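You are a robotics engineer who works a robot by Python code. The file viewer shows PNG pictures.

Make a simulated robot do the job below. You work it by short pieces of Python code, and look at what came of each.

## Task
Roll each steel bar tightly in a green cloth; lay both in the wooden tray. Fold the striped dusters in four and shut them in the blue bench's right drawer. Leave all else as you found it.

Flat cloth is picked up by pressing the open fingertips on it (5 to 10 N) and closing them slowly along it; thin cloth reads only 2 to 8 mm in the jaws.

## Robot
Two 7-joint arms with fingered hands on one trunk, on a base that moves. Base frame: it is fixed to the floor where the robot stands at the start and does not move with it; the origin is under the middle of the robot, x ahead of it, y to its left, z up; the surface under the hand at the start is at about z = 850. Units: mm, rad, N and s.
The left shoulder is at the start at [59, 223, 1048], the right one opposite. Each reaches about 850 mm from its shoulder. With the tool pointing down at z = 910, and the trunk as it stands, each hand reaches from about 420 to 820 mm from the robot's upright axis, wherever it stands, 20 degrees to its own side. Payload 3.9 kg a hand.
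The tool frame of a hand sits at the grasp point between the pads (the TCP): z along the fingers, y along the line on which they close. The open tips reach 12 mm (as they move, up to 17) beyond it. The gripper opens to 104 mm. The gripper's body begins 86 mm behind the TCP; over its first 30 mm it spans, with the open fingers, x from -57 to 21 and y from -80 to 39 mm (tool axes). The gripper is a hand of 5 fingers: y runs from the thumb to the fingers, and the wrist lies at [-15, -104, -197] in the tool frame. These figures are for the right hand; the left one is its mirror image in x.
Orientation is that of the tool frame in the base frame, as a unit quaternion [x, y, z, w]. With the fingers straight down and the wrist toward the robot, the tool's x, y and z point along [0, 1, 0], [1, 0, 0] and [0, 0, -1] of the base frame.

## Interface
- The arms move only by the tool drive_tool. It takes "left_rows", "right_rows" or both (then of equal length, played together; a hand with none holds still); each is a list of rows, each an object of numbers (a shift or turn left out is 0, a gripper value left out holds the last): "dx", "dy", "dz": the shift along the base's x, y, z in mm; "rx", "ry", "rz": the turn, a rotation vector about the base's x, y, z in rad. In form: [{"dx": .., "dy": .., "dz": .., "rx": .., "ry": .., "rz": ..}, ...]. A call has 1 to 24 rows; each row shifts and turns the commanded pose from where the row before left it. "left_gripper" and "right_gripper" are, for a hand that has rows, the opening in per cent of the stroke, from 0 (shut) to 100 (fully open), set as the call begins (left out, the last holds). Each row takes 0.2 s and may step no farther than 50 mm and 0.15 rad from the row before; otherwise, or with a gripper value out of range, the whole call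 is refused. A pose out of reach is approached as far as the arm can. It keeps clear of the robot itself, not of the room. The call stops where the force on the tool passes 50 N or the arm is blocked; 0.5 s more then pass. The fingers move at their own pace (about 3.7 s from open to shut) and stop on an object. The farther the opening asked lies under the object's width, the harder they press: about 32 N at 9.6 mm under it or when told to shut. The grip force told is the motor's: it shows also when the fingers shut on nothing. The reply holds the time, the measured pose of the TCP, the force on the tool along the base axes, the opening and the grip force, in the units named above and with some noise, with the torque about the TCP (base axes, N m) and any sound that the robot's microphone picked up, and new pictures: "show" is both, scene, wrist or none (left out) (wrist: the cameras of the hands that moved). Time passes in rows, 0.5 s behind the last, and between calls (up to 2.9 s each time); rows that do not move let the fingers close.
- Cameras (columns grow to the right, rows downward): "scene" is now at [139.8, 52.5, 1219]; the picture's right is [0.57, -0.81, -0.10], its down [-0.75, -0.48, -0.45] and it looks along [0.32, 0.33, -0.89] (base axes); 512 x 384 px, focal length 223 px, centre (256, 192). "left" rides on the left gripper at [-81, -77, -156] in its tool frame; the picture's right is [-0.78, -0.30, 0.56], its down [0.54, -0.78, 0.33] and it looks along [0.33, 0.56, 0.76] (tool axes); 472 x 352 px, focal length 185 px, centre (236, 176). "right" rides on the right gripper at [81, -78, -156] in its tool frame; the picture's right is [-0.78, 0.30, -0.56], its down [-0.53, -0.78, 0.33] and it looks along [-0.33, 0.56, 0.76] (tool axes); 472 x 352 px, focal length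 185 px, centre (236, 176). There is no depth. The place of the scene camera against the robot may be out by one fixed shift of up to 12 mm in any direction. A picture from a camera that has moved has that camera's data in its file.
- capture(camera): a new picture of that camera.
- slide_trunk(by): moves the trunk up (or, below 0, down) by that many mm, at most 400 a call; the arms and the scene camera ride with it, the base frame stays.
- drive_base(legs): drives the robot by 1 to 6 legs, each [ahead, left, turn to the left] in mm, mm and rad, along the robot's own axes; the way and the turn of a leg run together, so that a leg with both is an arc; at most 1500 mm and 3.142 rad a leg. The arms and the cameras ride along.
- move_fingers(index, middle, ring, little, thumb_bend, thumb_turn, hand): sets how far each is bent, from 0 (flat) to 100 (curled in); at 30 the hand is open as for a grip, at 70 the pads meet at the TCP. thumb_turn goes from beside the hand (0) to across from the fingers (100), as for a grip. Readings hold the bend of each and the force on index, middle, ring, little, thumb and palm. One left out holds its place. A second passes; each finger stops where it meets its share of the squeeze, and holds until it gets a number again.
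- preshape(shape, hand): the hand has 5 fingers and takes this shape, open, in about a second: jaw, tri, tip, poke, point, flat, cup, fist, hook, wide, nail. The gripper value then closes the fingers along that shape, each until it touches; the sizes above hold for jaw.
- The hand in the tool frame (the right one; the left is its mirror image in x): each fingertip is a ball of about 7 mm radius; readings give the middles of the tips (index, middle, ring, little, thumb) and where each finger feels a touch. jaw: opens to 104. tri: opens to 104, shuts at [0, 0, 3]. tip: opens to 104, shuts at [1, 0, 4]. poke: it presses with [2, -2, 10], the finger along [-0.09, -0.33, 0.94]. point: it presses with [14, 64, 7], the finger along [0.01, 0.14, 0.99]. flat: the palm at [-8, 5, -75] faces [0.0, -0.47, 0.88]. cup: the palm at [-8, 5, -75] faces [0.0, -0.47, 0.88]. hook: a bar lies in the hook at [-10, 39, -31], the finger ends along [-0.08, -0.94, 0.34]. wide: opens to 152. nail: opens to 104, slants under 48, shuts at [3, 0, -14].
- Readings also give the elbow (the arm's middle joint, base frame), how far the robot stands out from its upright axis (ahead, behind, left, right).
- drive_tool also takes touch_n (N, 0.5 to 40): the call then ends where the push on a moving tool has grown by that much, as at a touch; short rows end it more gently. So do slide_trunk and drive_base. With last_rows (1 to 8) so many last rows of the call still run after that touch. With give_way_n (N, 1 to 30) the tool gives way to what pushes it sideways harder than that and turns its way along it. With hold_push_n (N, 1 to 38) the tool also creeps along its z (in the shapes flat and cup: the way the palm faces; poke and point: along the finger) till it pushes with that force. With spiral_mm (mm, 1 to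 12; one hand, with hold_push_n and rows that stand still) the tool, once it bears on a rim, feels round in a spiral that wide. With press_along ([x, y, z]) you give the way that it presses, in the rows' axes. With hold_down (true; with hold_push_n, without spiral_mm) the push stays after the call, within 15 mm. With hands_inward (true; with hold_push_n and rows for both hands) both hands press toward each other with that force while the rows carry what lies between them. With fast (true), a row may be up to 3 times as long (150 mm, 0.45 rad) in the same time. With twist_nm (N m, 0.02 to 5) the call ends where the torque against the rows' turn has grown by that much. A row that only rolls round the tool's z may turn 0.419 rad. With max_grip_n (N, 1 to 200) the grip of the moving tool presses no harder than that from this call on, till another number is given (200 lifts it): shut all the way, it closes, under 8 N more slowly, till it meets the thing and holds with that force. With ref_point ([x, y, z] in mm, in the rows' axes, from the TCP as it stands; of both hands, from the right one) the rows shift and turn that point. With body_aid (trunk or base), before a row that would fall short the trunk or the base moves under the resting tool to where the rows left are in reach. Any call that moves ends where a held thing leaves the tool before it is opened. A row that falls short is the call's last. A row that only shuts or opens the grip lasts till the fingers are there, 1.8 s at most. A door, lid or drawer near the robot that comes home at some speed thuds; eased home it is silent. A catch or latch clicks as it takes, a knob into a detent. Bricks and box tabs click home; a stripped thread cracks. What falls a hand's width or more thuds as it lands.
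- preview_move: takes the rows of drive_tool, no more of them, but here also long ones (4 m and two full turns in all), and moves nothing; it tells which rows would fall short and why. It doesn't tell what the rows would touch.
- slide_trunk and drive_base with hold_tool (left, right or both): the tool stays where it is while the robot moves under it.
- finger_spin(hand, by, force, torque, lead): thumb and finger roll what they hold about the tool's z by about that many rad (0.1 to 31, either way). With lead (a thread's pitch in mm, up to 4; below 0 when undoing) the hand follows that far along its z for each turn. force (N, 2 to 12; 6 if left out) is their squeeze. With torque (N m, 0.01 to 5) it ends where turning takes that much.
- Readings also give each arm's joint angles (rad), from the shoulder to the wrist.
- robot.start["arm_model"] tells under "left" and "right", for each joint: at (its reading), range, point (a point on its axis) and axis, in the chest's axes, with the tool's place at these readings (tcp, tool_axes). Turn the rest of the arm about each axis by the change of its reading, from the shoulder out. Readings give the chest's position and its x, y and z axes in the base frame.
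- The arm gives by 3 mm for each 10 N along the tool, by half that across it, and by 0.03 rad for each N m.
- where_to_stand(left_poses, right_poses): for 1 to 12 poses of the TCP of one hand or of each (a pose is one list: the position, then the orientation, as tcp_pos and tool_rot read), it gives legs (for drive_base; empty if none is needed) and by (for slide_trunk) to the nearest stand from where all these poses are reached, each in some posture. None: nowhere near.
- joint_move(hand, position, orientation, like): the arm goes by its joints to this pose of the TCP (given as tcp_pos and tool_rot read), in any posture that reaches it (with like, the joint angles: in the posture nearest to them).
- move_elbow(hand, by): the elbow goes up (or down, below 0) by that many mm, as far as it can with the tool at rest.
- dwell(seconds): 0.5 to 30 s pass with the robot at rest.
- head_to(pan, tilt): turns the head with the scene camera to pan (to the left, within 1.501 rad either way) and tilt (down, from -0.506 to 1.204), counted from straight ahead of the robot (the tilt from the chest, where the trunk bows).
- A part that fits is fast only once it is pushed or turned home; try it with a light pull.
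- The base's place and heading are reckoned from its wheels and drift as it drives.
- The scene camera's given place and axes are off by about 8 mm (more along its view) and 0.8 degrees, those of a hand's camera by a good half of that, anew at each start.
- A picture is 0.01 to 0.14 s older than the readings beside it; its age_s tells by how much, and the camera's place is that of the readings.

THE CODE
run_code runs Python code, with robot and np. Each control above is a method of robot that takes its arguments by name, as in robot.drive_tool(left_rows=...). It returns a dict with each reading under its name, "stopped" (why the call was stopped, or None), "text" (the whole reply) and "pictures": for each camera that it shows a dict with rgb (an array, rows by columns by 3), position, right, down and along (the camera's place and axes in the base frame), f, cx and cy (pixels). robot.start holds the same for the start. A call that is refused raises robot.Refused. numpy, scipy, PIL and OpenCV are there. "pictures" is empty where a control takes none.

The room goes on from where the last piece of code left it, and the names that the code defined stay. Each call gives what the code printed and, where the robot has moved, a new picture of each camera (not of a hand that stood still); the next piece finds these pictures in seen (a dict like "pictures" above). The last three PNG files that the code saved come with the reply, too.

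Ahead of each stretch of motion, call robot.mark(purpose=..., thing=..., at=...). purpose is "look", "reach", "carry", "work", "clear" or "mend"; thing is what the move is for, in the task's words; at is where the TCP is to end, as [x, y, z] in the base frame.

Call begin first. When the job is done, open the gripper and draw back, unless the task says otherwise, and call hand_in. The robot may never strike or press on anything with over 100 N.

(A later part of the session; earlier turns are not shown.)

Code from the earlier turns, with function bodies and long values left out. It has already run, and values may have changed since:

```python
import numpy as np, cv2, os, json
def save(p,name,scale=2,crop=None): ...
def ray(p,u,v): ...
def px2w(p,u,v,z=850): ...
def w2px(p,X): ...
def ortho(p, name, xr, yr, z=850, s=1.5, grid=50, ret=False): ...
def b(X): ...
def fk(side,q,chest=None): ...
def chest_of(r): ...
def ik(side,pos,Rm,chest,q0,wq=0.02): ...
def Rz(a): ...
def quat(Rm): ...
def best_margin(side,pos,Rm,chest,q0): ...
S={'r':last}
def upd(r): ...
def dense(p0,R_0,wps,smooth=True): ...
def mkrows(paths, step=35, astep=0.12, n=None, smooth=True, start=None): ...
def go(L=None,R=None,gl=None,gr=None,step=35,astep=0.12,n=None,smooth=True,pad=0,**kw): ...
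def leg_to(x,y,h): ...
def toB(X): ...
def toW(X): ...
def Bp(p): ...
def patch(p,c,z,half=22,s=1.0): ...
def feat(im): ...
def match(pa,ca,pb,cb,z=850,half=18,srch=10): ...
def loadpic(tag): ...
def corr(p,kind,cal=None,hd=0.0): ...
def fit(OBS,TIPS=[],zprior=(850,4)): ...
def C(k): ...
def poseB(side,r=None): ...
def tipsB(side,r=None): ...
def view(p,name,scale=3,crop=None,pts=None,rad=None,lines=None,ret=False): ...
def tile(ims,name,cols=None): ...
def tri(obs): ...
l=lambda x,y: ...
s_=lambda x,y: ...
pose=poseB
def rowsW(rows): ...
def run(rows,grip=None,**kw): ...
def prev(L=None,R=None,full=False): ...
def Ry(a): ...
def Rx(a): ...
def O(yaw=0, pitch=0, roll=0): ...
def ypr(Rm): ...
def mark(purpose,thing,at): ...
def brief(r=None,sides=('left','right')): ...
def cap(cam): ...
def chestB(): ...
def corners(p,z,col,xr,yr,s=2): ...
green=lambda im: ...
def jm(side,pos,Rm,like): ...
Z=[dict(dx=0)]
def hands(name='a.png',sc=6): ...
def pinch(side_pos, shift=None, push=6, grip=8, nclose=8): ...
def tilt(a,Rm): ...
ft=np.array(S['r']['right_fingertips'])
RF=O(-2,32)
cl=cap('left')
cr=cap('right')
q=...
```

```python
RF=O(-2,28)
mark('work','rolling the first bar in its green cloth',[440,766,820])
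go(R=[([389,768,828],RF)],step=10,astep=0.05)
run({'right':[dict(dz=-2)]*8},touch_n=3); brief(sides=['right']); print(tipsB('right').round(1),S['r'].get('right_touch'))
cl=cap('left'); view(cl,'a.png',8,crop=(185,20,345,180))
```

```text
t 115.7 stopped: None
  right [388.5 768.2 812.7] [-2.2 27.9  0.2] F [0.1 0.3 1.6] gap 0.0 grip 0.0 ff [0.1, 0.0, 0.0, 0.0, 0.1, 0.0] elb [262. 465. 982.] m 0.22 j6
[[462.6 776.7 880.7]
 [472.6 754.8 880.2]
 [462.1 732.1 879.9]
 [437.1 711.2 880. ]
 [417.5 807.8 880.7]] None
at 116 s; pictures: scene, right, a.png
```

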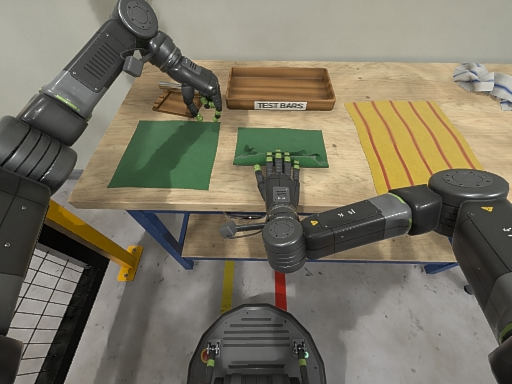

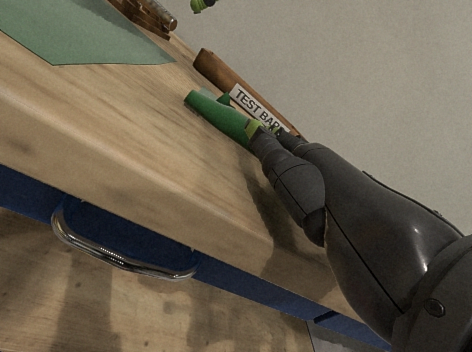

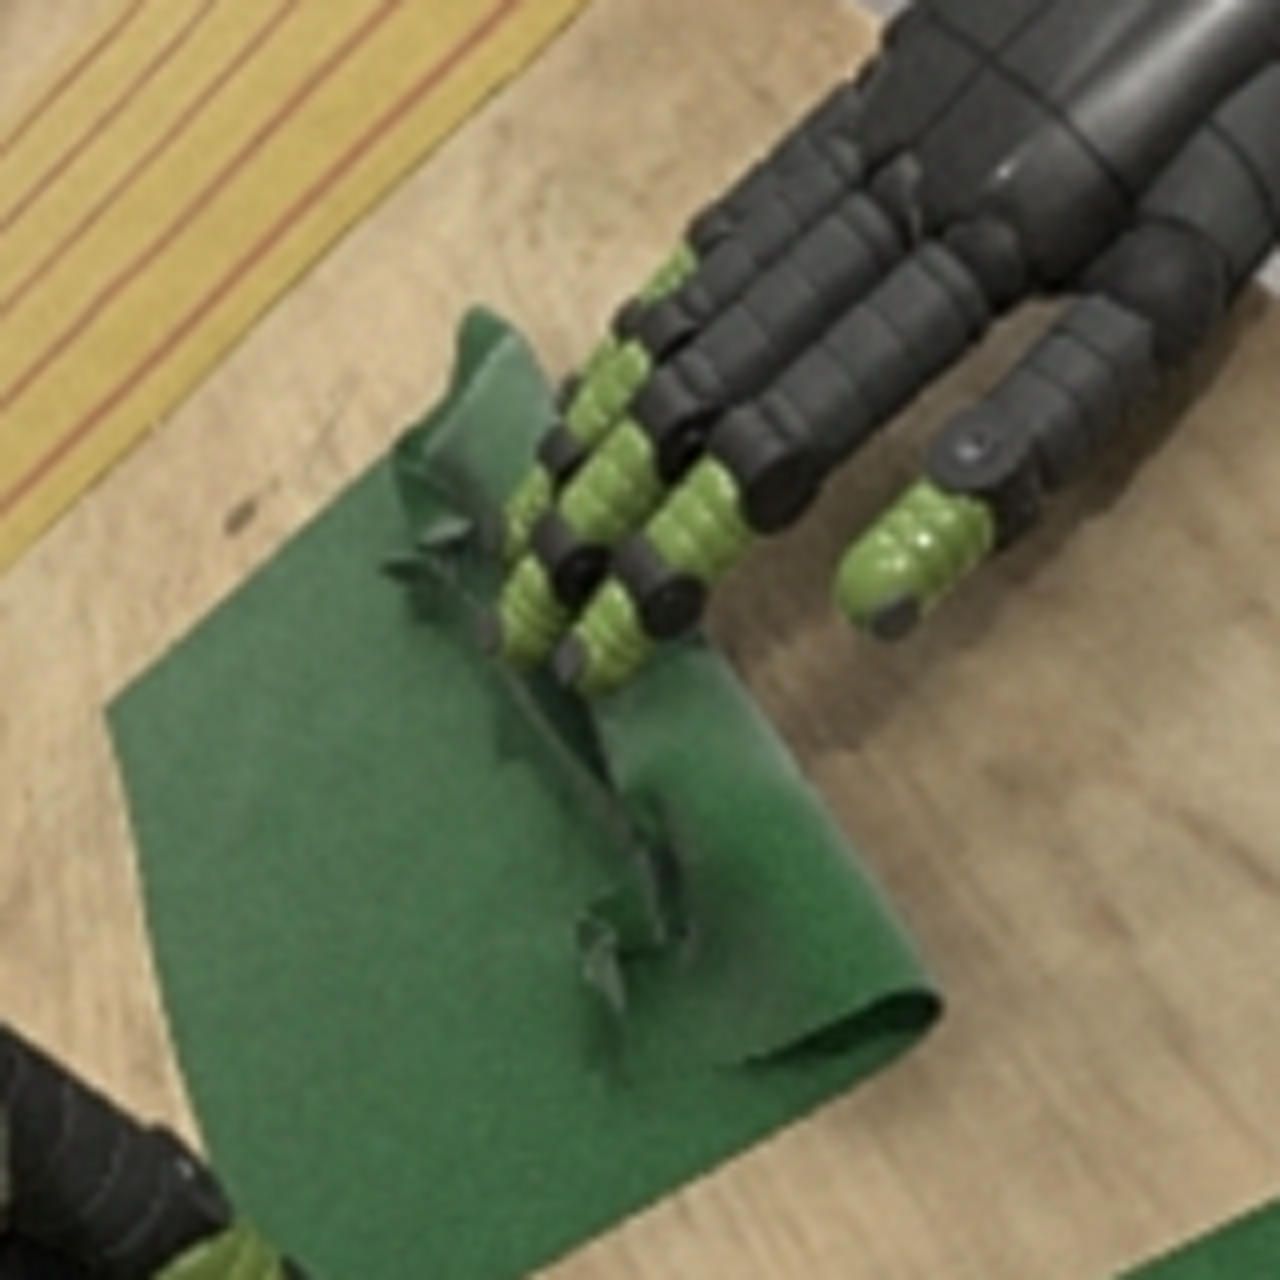

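```python
def rollstep(side,dist,n,push=5,yaw=-2):
    d=Rz(np.radians(yaw))@[dist/n,0,0]
    run({side:[dict(dx=d[0],dy=d[1])]*n},hold_push_n=push); brief(sides=[side]); print(tipsB(side).round(1)[[0,1,2,4]].tolist(),S['r'].get(side+'_touch'))
run({'right':Z*3},hold_push_n=5); brief(sides=['right'])
rollstep('right',40,8)
cl=cap('left'); view(cl,'a.png',8,crop=(185,20,345,180)); s7=cap('scene'); view(s7,'b.png',8,crop=(200,100,360,200))
```

```text
t 119.9 stopped: None
  right [389.4 768.3 812.1] [-2.  28.4  0.1] F [0.2 0.7 4. ] gap 0.0 grip 0.0 ff [0.3, 0.0, 0.3, 0.0, 0.0, 0.0] elb [261. 466. 981.] m 0.22 j6
t 122.3 stopped: None
  right [428.5 766.4 809.4] [-2.1 28.4 -0.3] F [-0.9 -0.1  5.2] gap 95.9 grip 0.1 ff [0.0, 0.0, 0.0, 0.7, 0.1, 0.1] elb [262. 461. 987.] m 0.34 j6
[[501.8, 775.9, 876.6], [511.9, 753.5, 877.8], [501.6, 730.8, 877.2], [456.9, 806.6, 877.3]] [None, None, None, [-55.0, 74.1, -34.0], None]
at 124 s; pictures: scene, right, a.png, b.png
```

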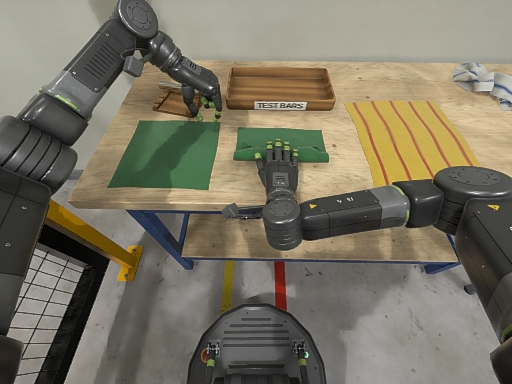

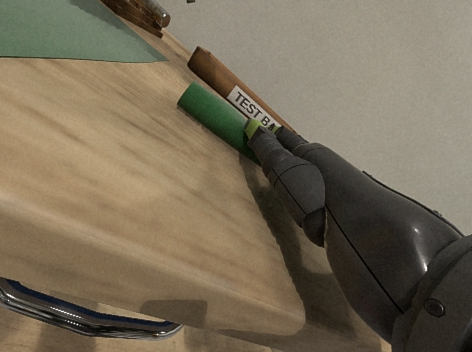

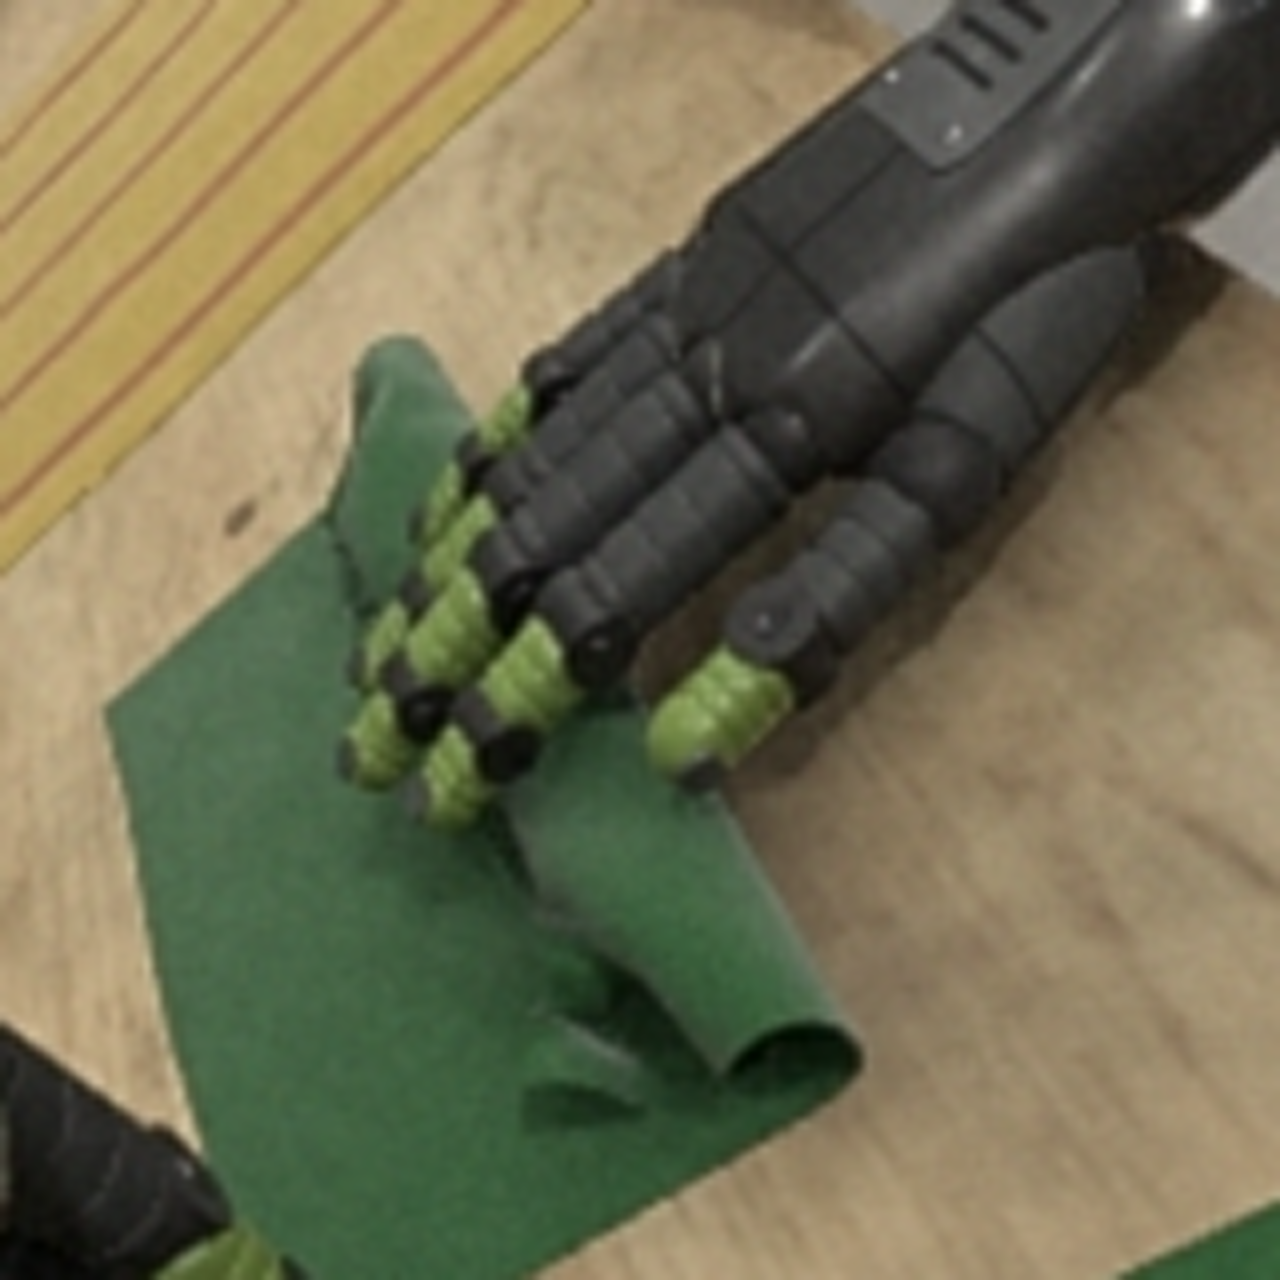

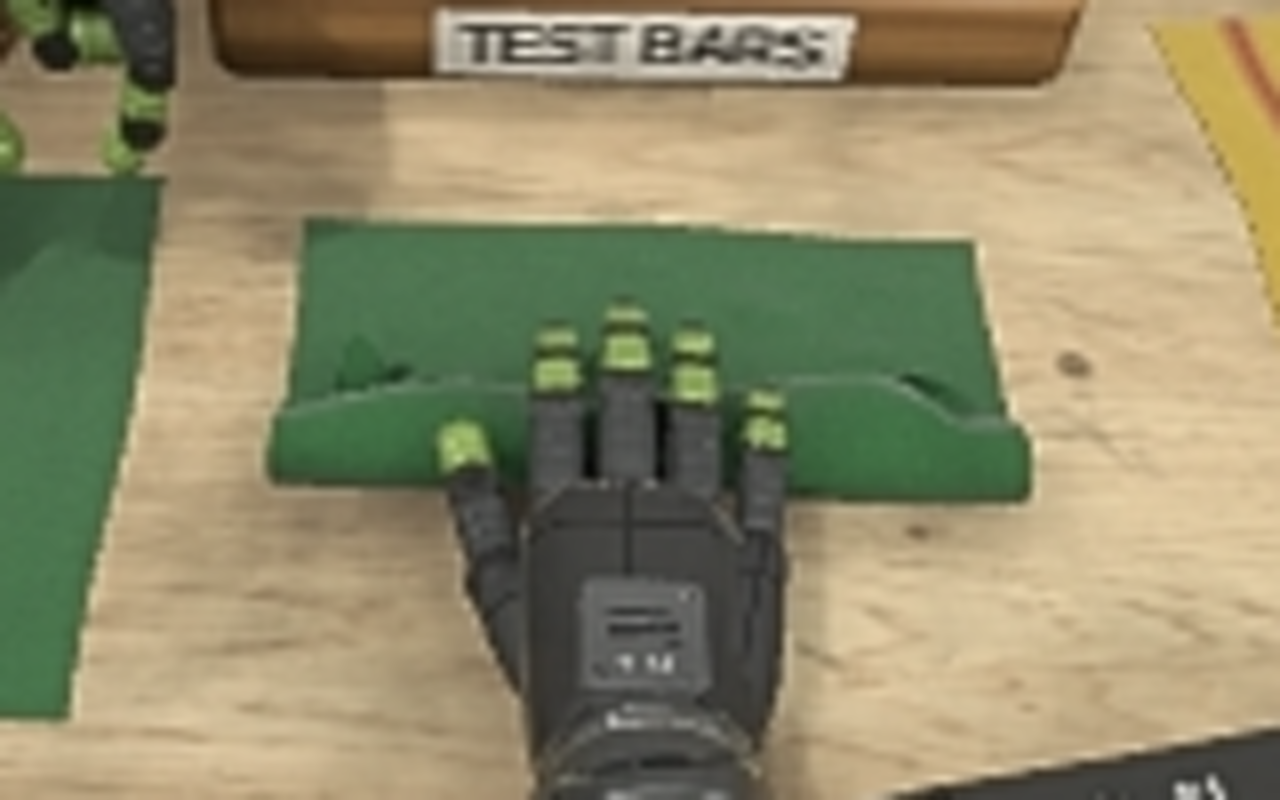

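```python
mark('work','rolling the first bar in its green cloth',[490,764,815])
rollstep('right',60,12)
cl=cap('left'); view(cl,'a.png',8,crop=(165,20,325,180)); s7=cap('scene'); view(s7,'b.png',8,crop=(200,100,360,200))
```

```text
t 127.7 stopped: None
  right [488.5 765.2 814.8] [-2.4 28.2  0.7] F [-1.1  0.   6. ] gap 95.9 grip 0.2 ff [0.0, 0.0, 0.0, 0.0, 0.6, 0.0] elb [265. 460. 996.] m 0.53 j6
[[562.0, 773.8, 881.9], [572.1, 751.4, 882.8], [561.9, 728.6, 881.8], [516.7, 804.1, 882.5]] [None, None, None, None, [33.8, 36.4, -47.8]]
at 129 s; pictures: scene, right, a.png, b.png
```

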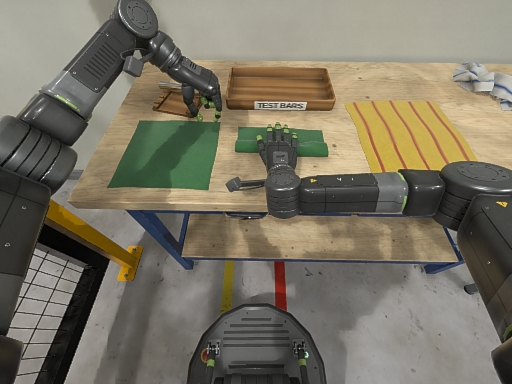

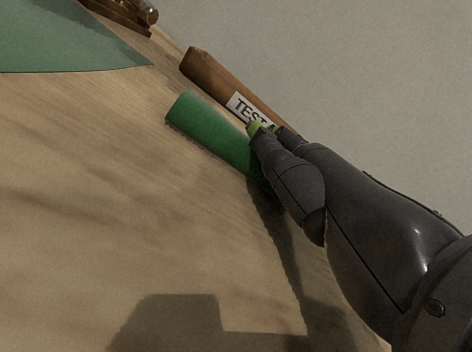

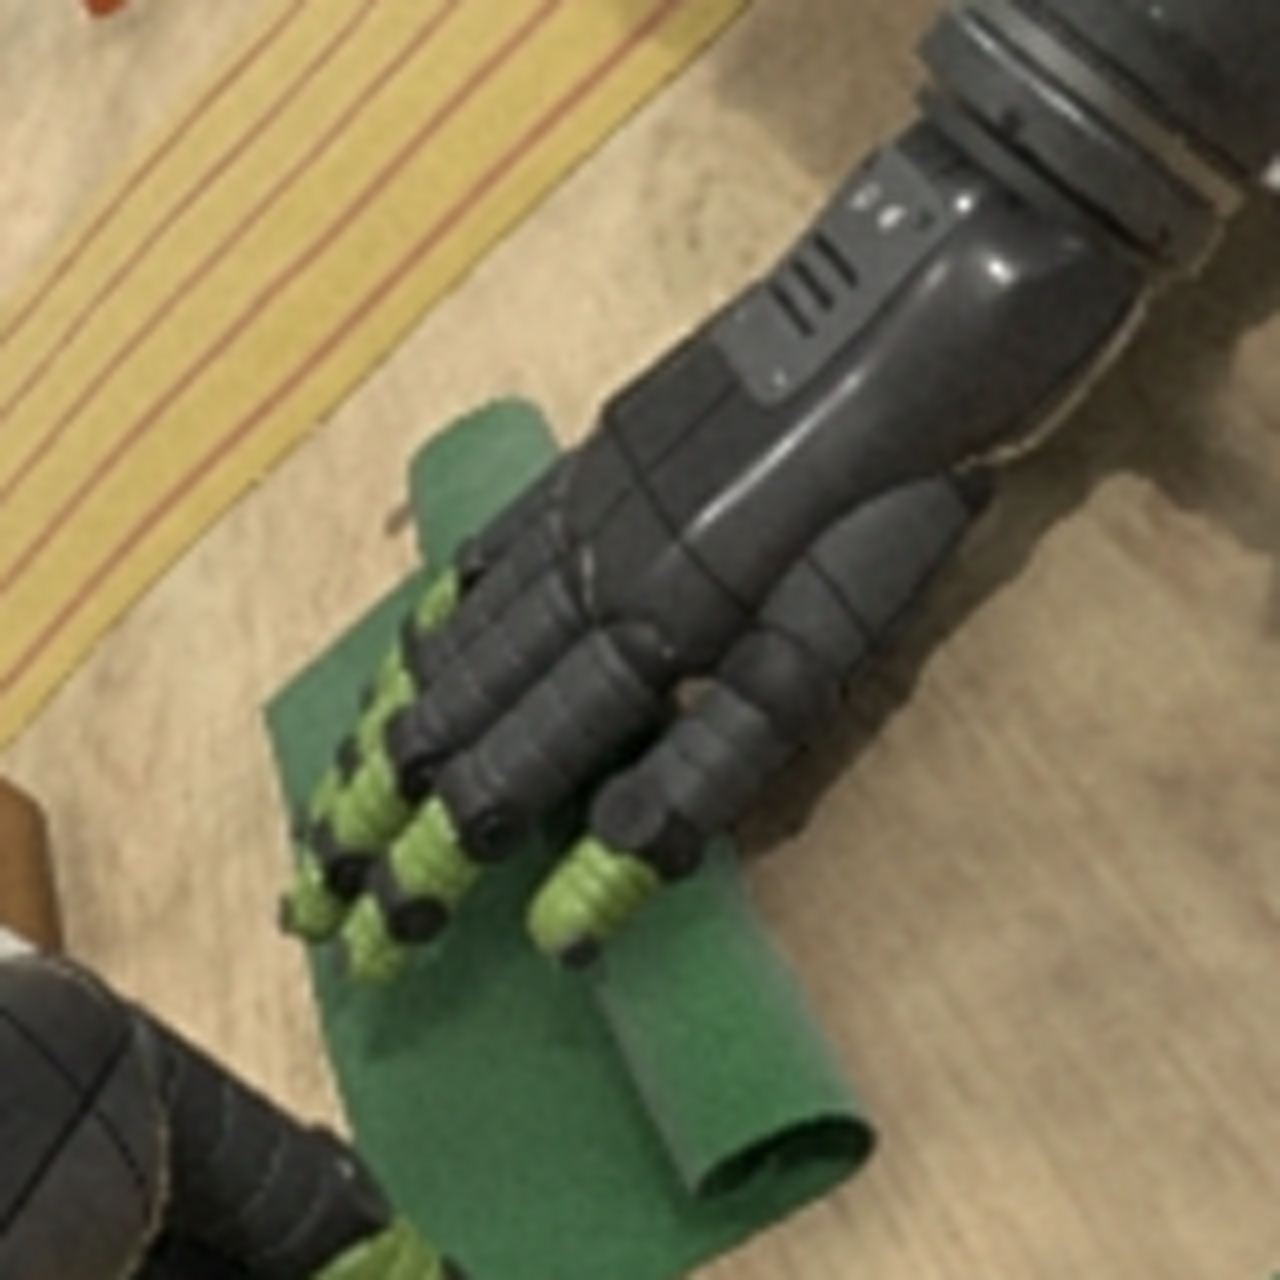

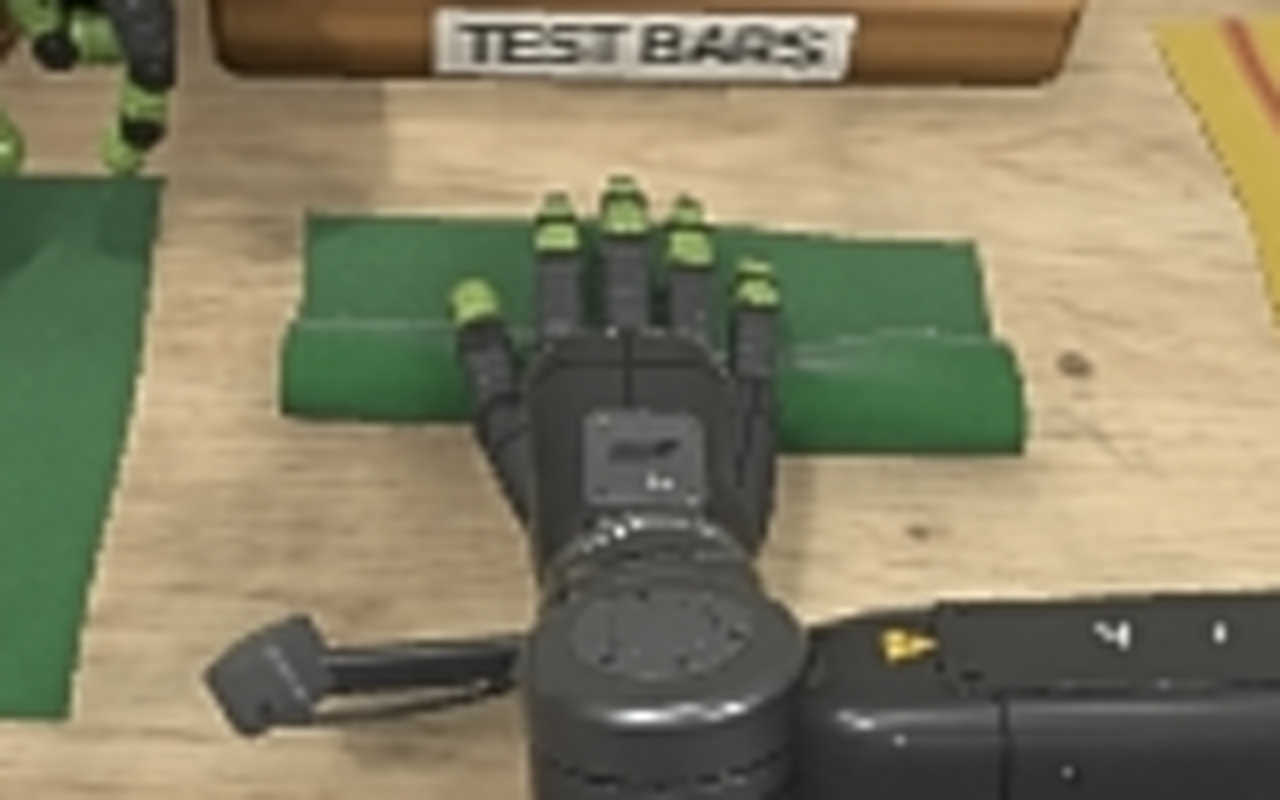

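```python
p,Rm=pose('right')
mark('work','rolling the first bar in its green cloth',[435,762,850])
go(R=[(p+[-1,0,22],RF),([425,762,850],RF)],step=16); brief(sides=['right'])
cl=cap('left'); cr=cap('right'); s7=cap('scene'); view(cl,'a.png',8,crop=(165,20,325,180));  view(s7,'b.png',8,crop=(200,100,360,200)); view(cr,'c.png',7,crop=(140,70,320,240))
```

```text
t 130.3 stopped: None
  right [425.  761.5 846.9] [-1.9 27.8 -0.5] F [-0.2  0.  -0.1] gap 95.9 grip 0.2 ff [0.0, 0.0, 0.0, 0.0, 0.0, 0.1] elb [ 265.  453. 1002.] m 0.29 j6
at 130 s; pictures: scene, right, a.png, b.png, c.png
```

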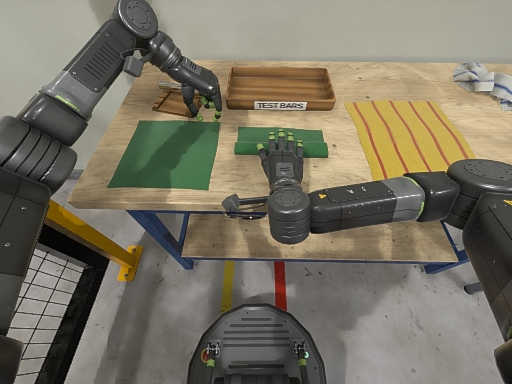

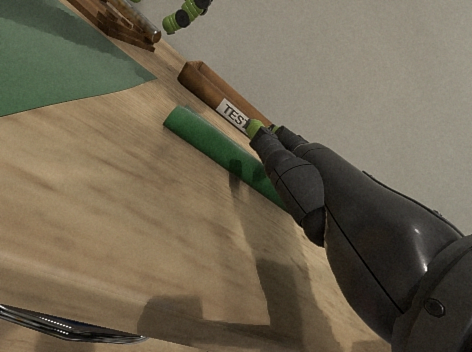

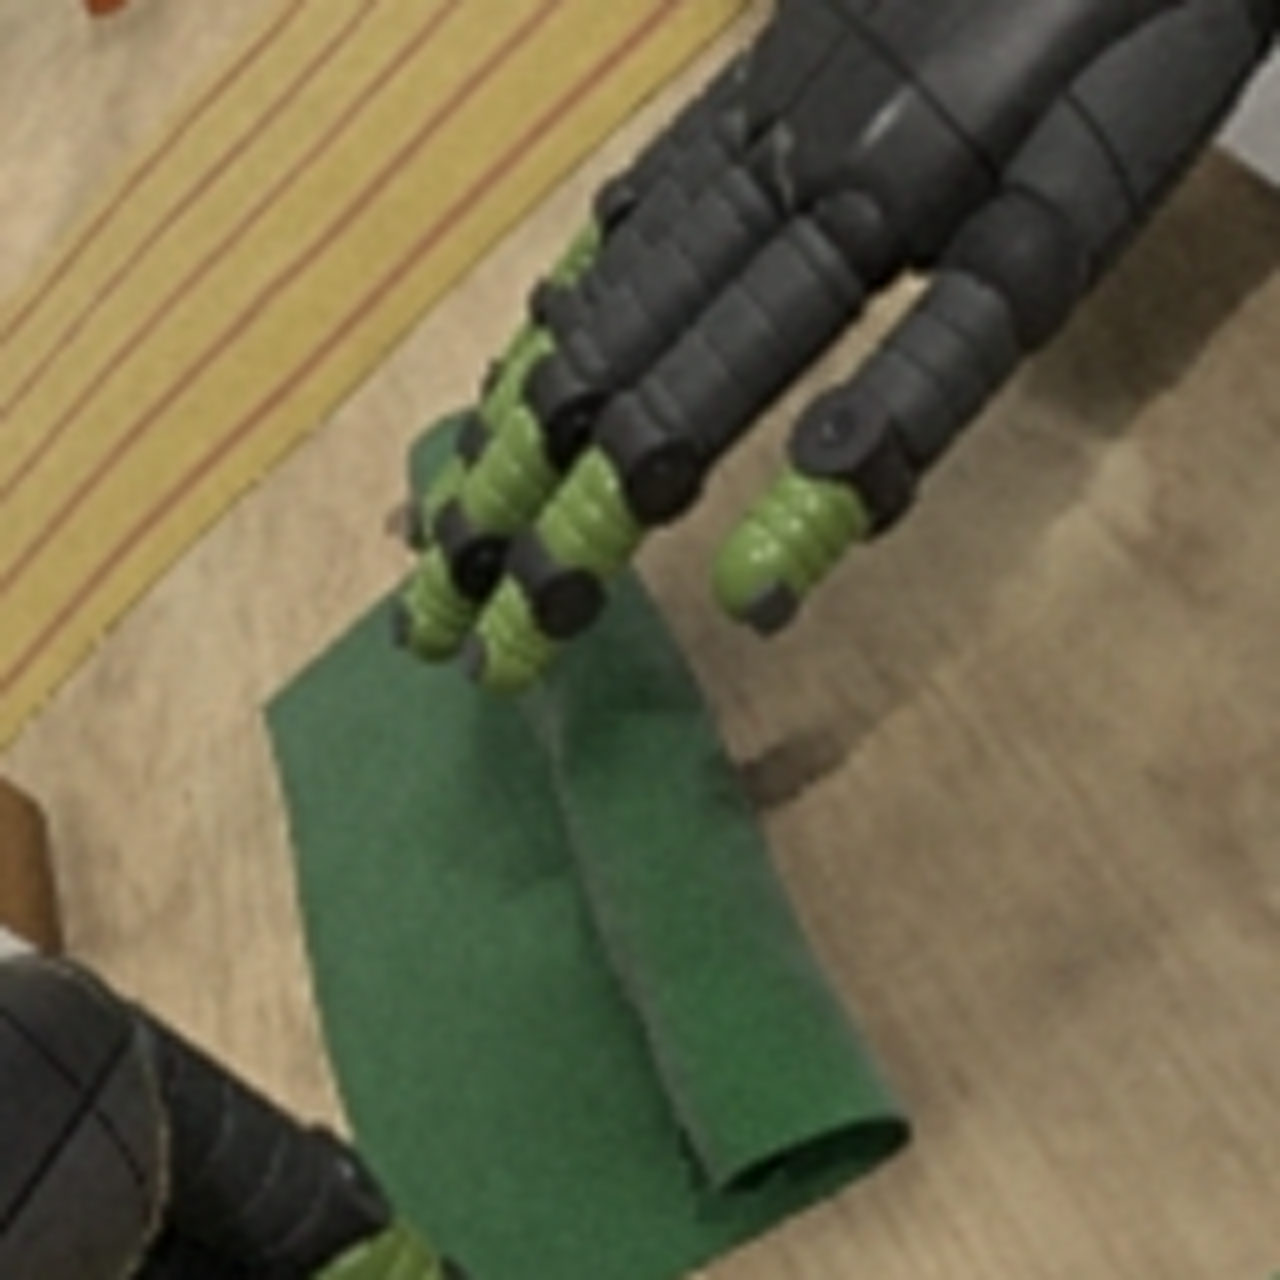

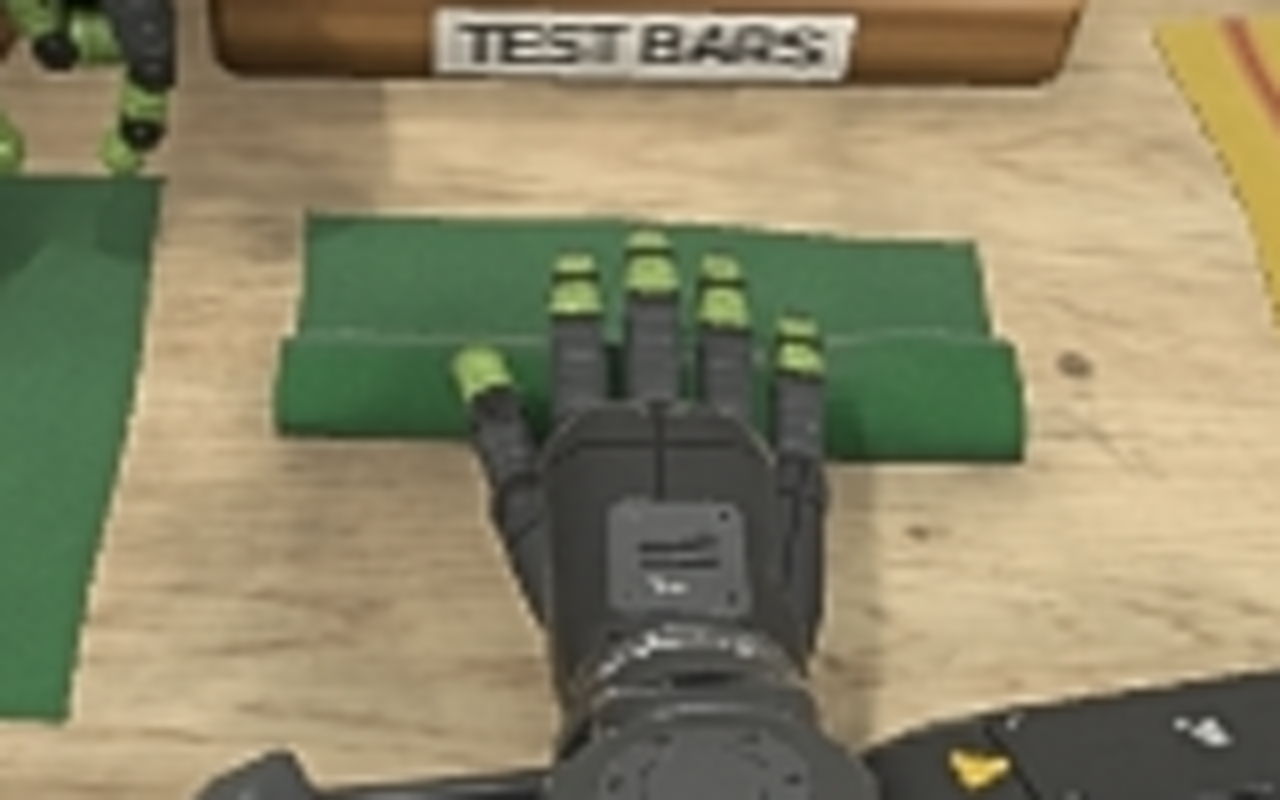

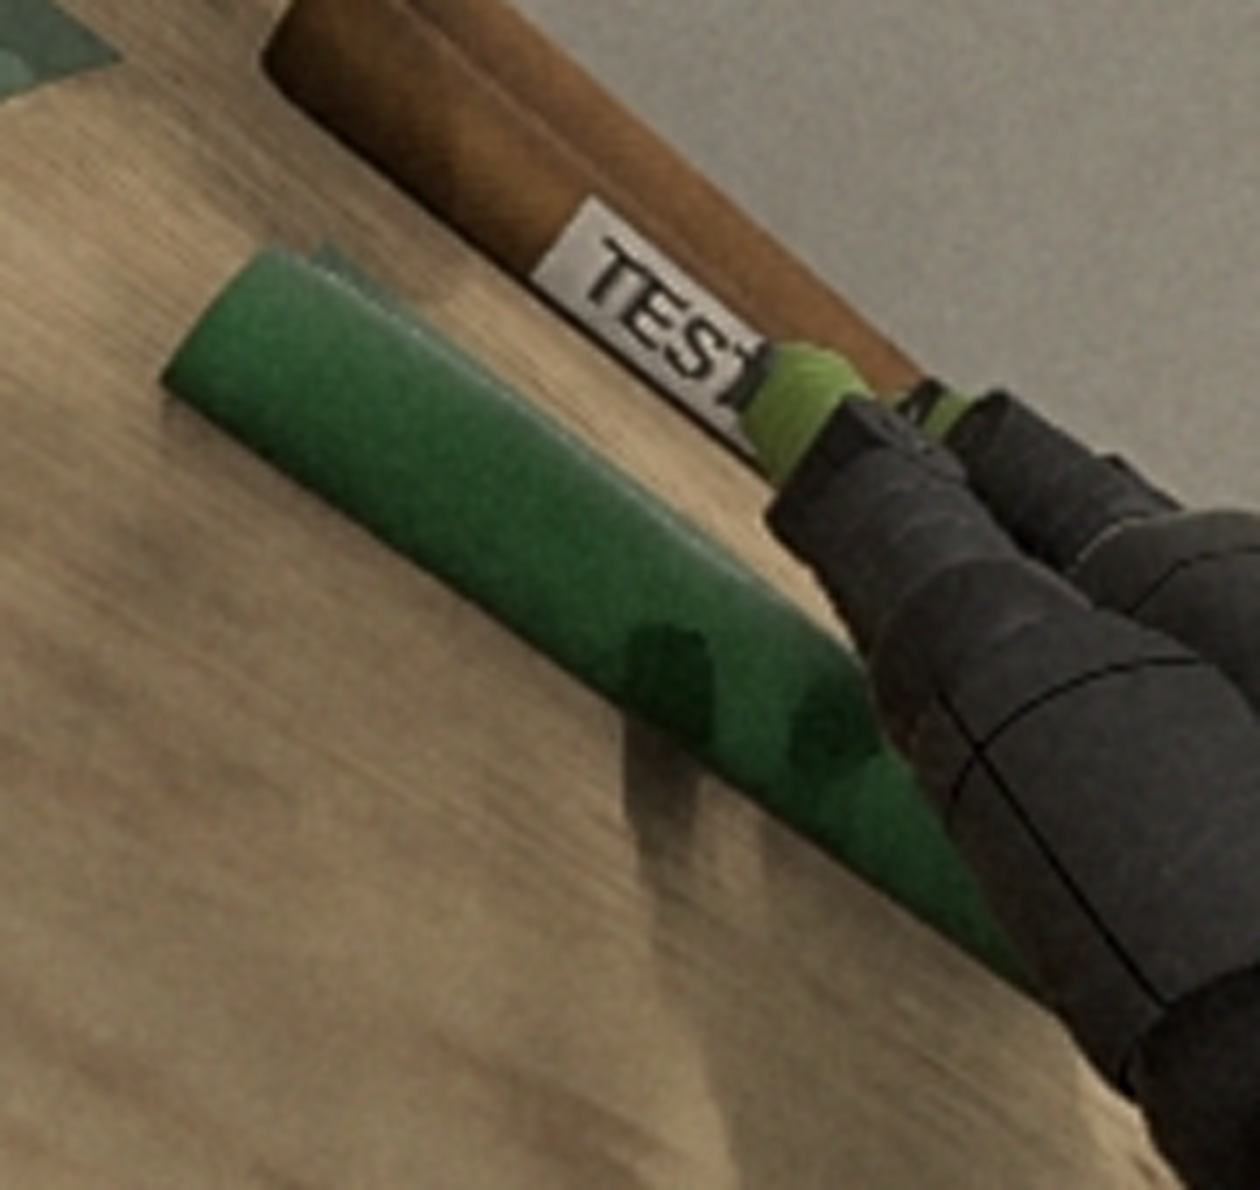

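```python
RF=Rx(np.radians(3.5))@O(-2,28)
mark('work','rolling the first bar in its green cloth',[574,752,815])
go(R=[([421,759,824],RF)],step=12,astep=0.05)
run({'right':Z*4},hold_push_n=6); brief(sides=['right']); print(S['r']['right_torque'])
rollstep('right',75,12,push=6); print(S['r']['right_torque'])
s7=cap('scene'); a1=view(s7,None,5,crop=(200,100,360,200),ret=True)
rollstep('right',75,12,push=6); print(S['r']['right_torque'])
cl=cap('left'); s7=cap('scene'); view(cl,'a.png',8,crop=(135,20,295,180)); tile([a1,view(s7,None,5,crop=(200,100,360,200),ret=True)],'b.png')
```

```text
t 132.5 stopped: None
  right [421.  759.4 814.8] [-3.8 28.1  3.8] F [-0.2 -0.3  1.7] gap 95.9 grip 0.0 ff [0.0, 0.0, 0.2, 0.1, 0.0, 0.1] elb [251. 443. 980.] m 0.37 j6
[-0.01, -0.1, 0.01]
t 135.7 stopped: None
  right [495.3 757.1 813.1] [-3.7 28.4  3.4] F [ 0.1 -1.1  5.6] gap 95.9 grip 0.1 ff [0.0, 0.1, 0.1, 0.0, 0.0, 0.0] elb [257. 447. 988.] m 0.58 j6
[[568.4, 763.0, 880.9], [578.6, 740.6, 880.9], [567.6, 718.7, 878.3], [524.0, 792.6, 883.4]] None
[-0.21, -0.2, -0.03]
t 139.3 stopped: None
  right [569.4 754.7 813.3] [-4.2 28.2  4.6] F [-0.6  0.1  8.1] gap 95.9 grip 0.0 ff [0.0, 0.1, 0.0, 0.1, 0.0, 0.0] elb [266. 463. 993.] m 0.81 j6
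[[642.8, 759.4, 880.9], [653.0, 737.0, 880.5], [642.6, 714.1, 878.4], [597.1, 789.2, 883.9]] None
[0.21, 0.02, 0.0]
at 139 s; pictures: scene, right, a.png, b.png
```

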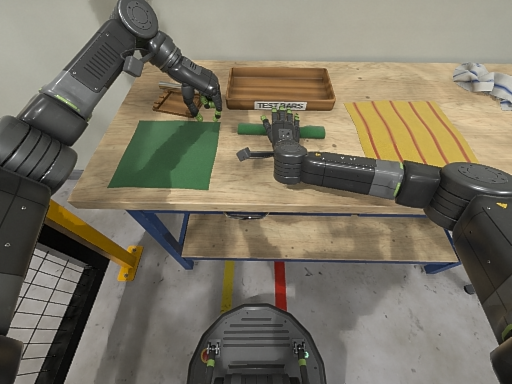

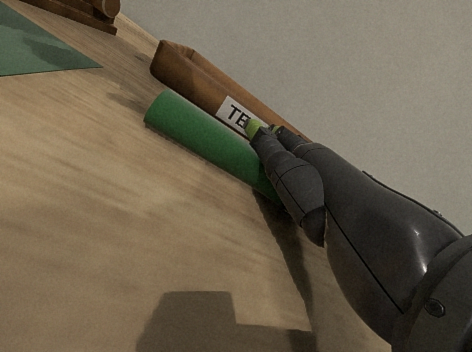

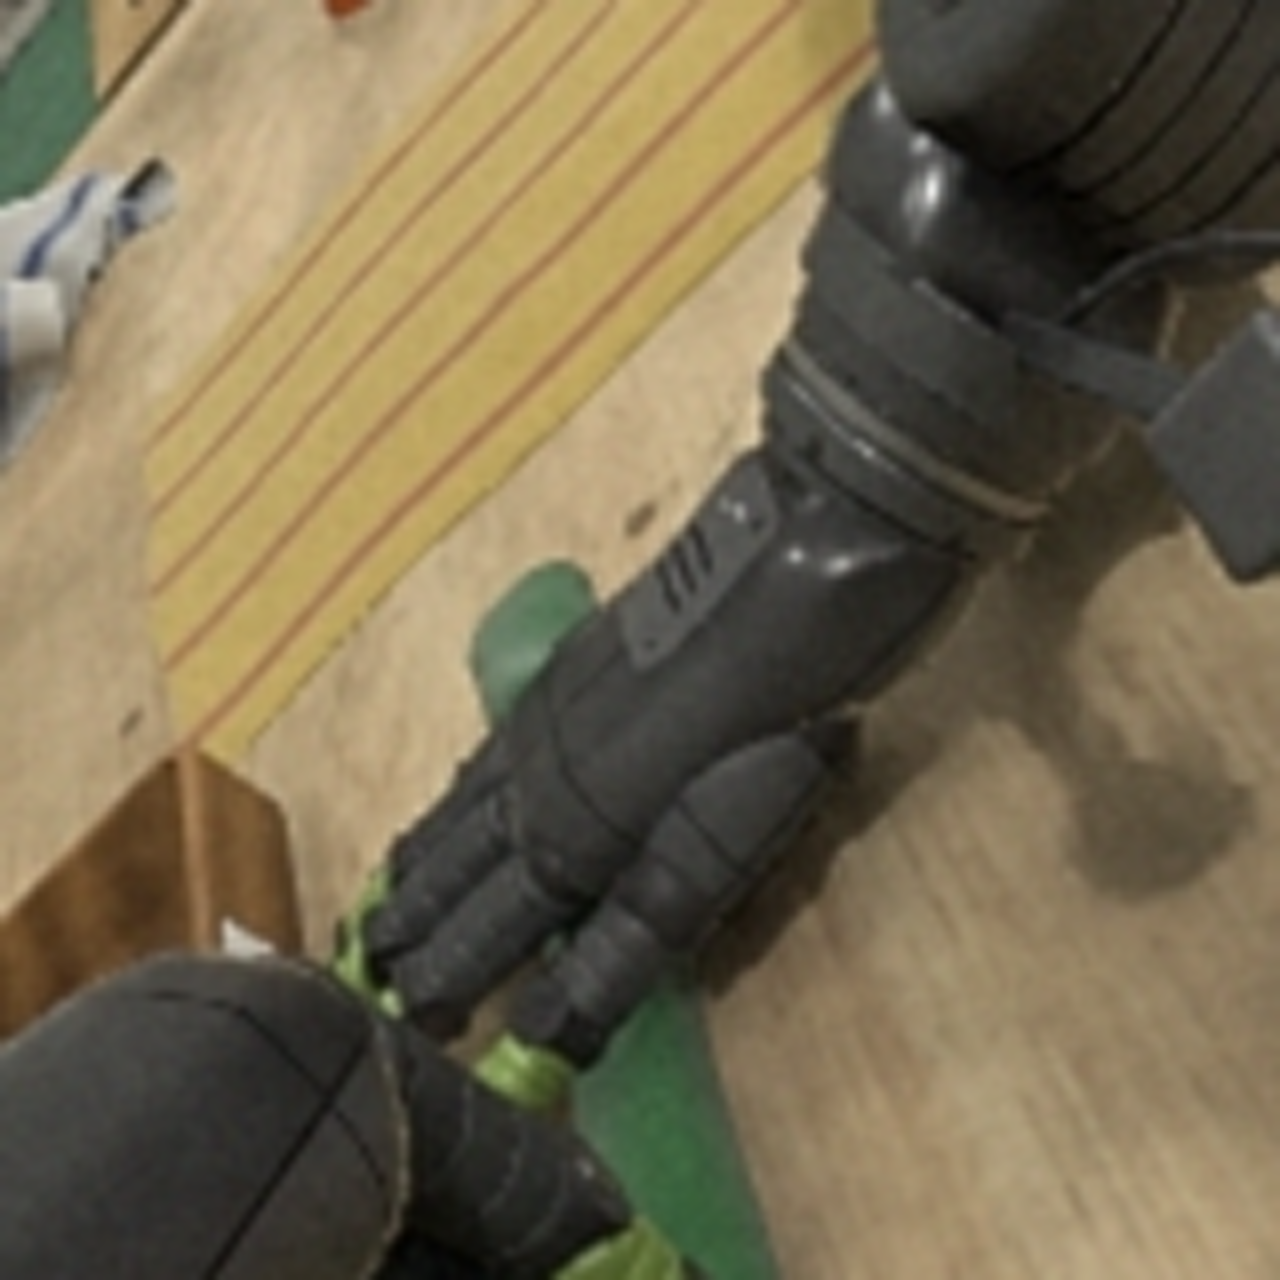

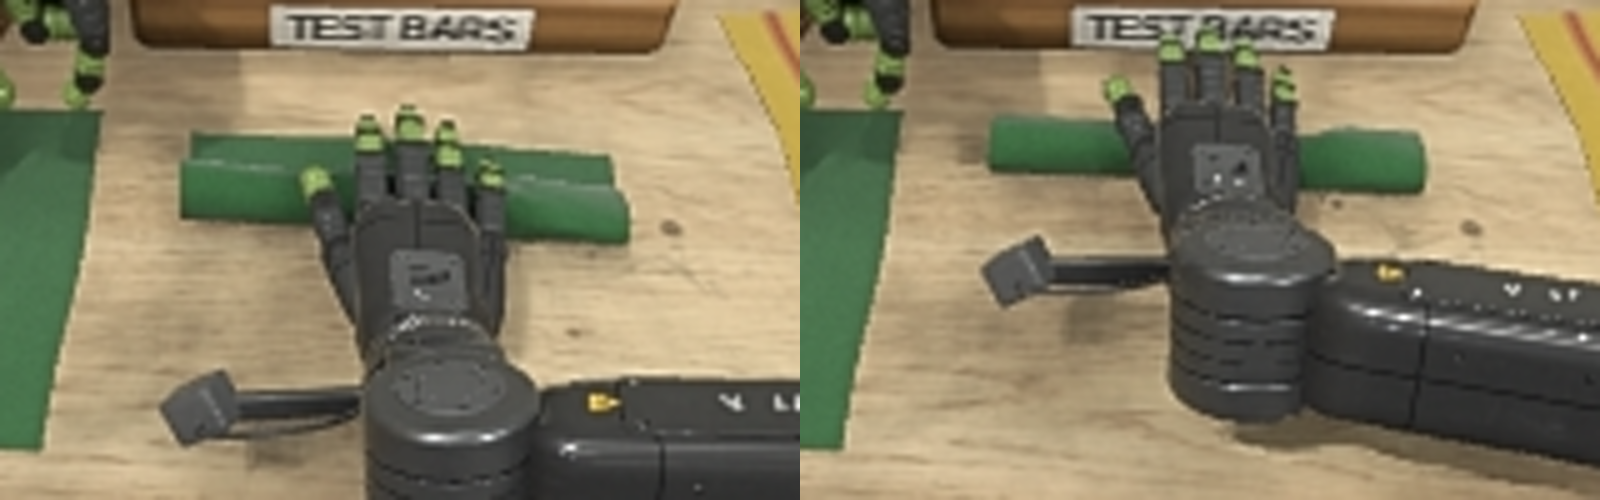

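```python
p,Rm=pose('right')
mark('clear','the first roll',[400,600,880])
go(R=[(p+[-3,0,25],RF),([470,680,875],RF),([400,590,870],O(10,25))],step=30); brief(sides=['right'])
cl=cap('left'); cr=cap('right'); s7=cap('scene'); view(cl,'a.png',8,crop=(135,60,295,220));  view(s7,'b.png',8,crop=(200,90,360,190)); view(cr,'c.png',7,crop=(140,30,320,200))
```

```text
t 142.4 stopped: None
  right [399.8 588.9 866.1] [10.4 24.5 -0.4] F [-0.2 -0.1  0.2] gap 95.9 grip 0.0 ff [0.0, 0.0, 0.0, 0.0, 0.1, 0.0] elb [ 101.  276. 1064.] m 0.12 j4
at 142 s; pictures: scene, right, a.png, b.png, c.png
```

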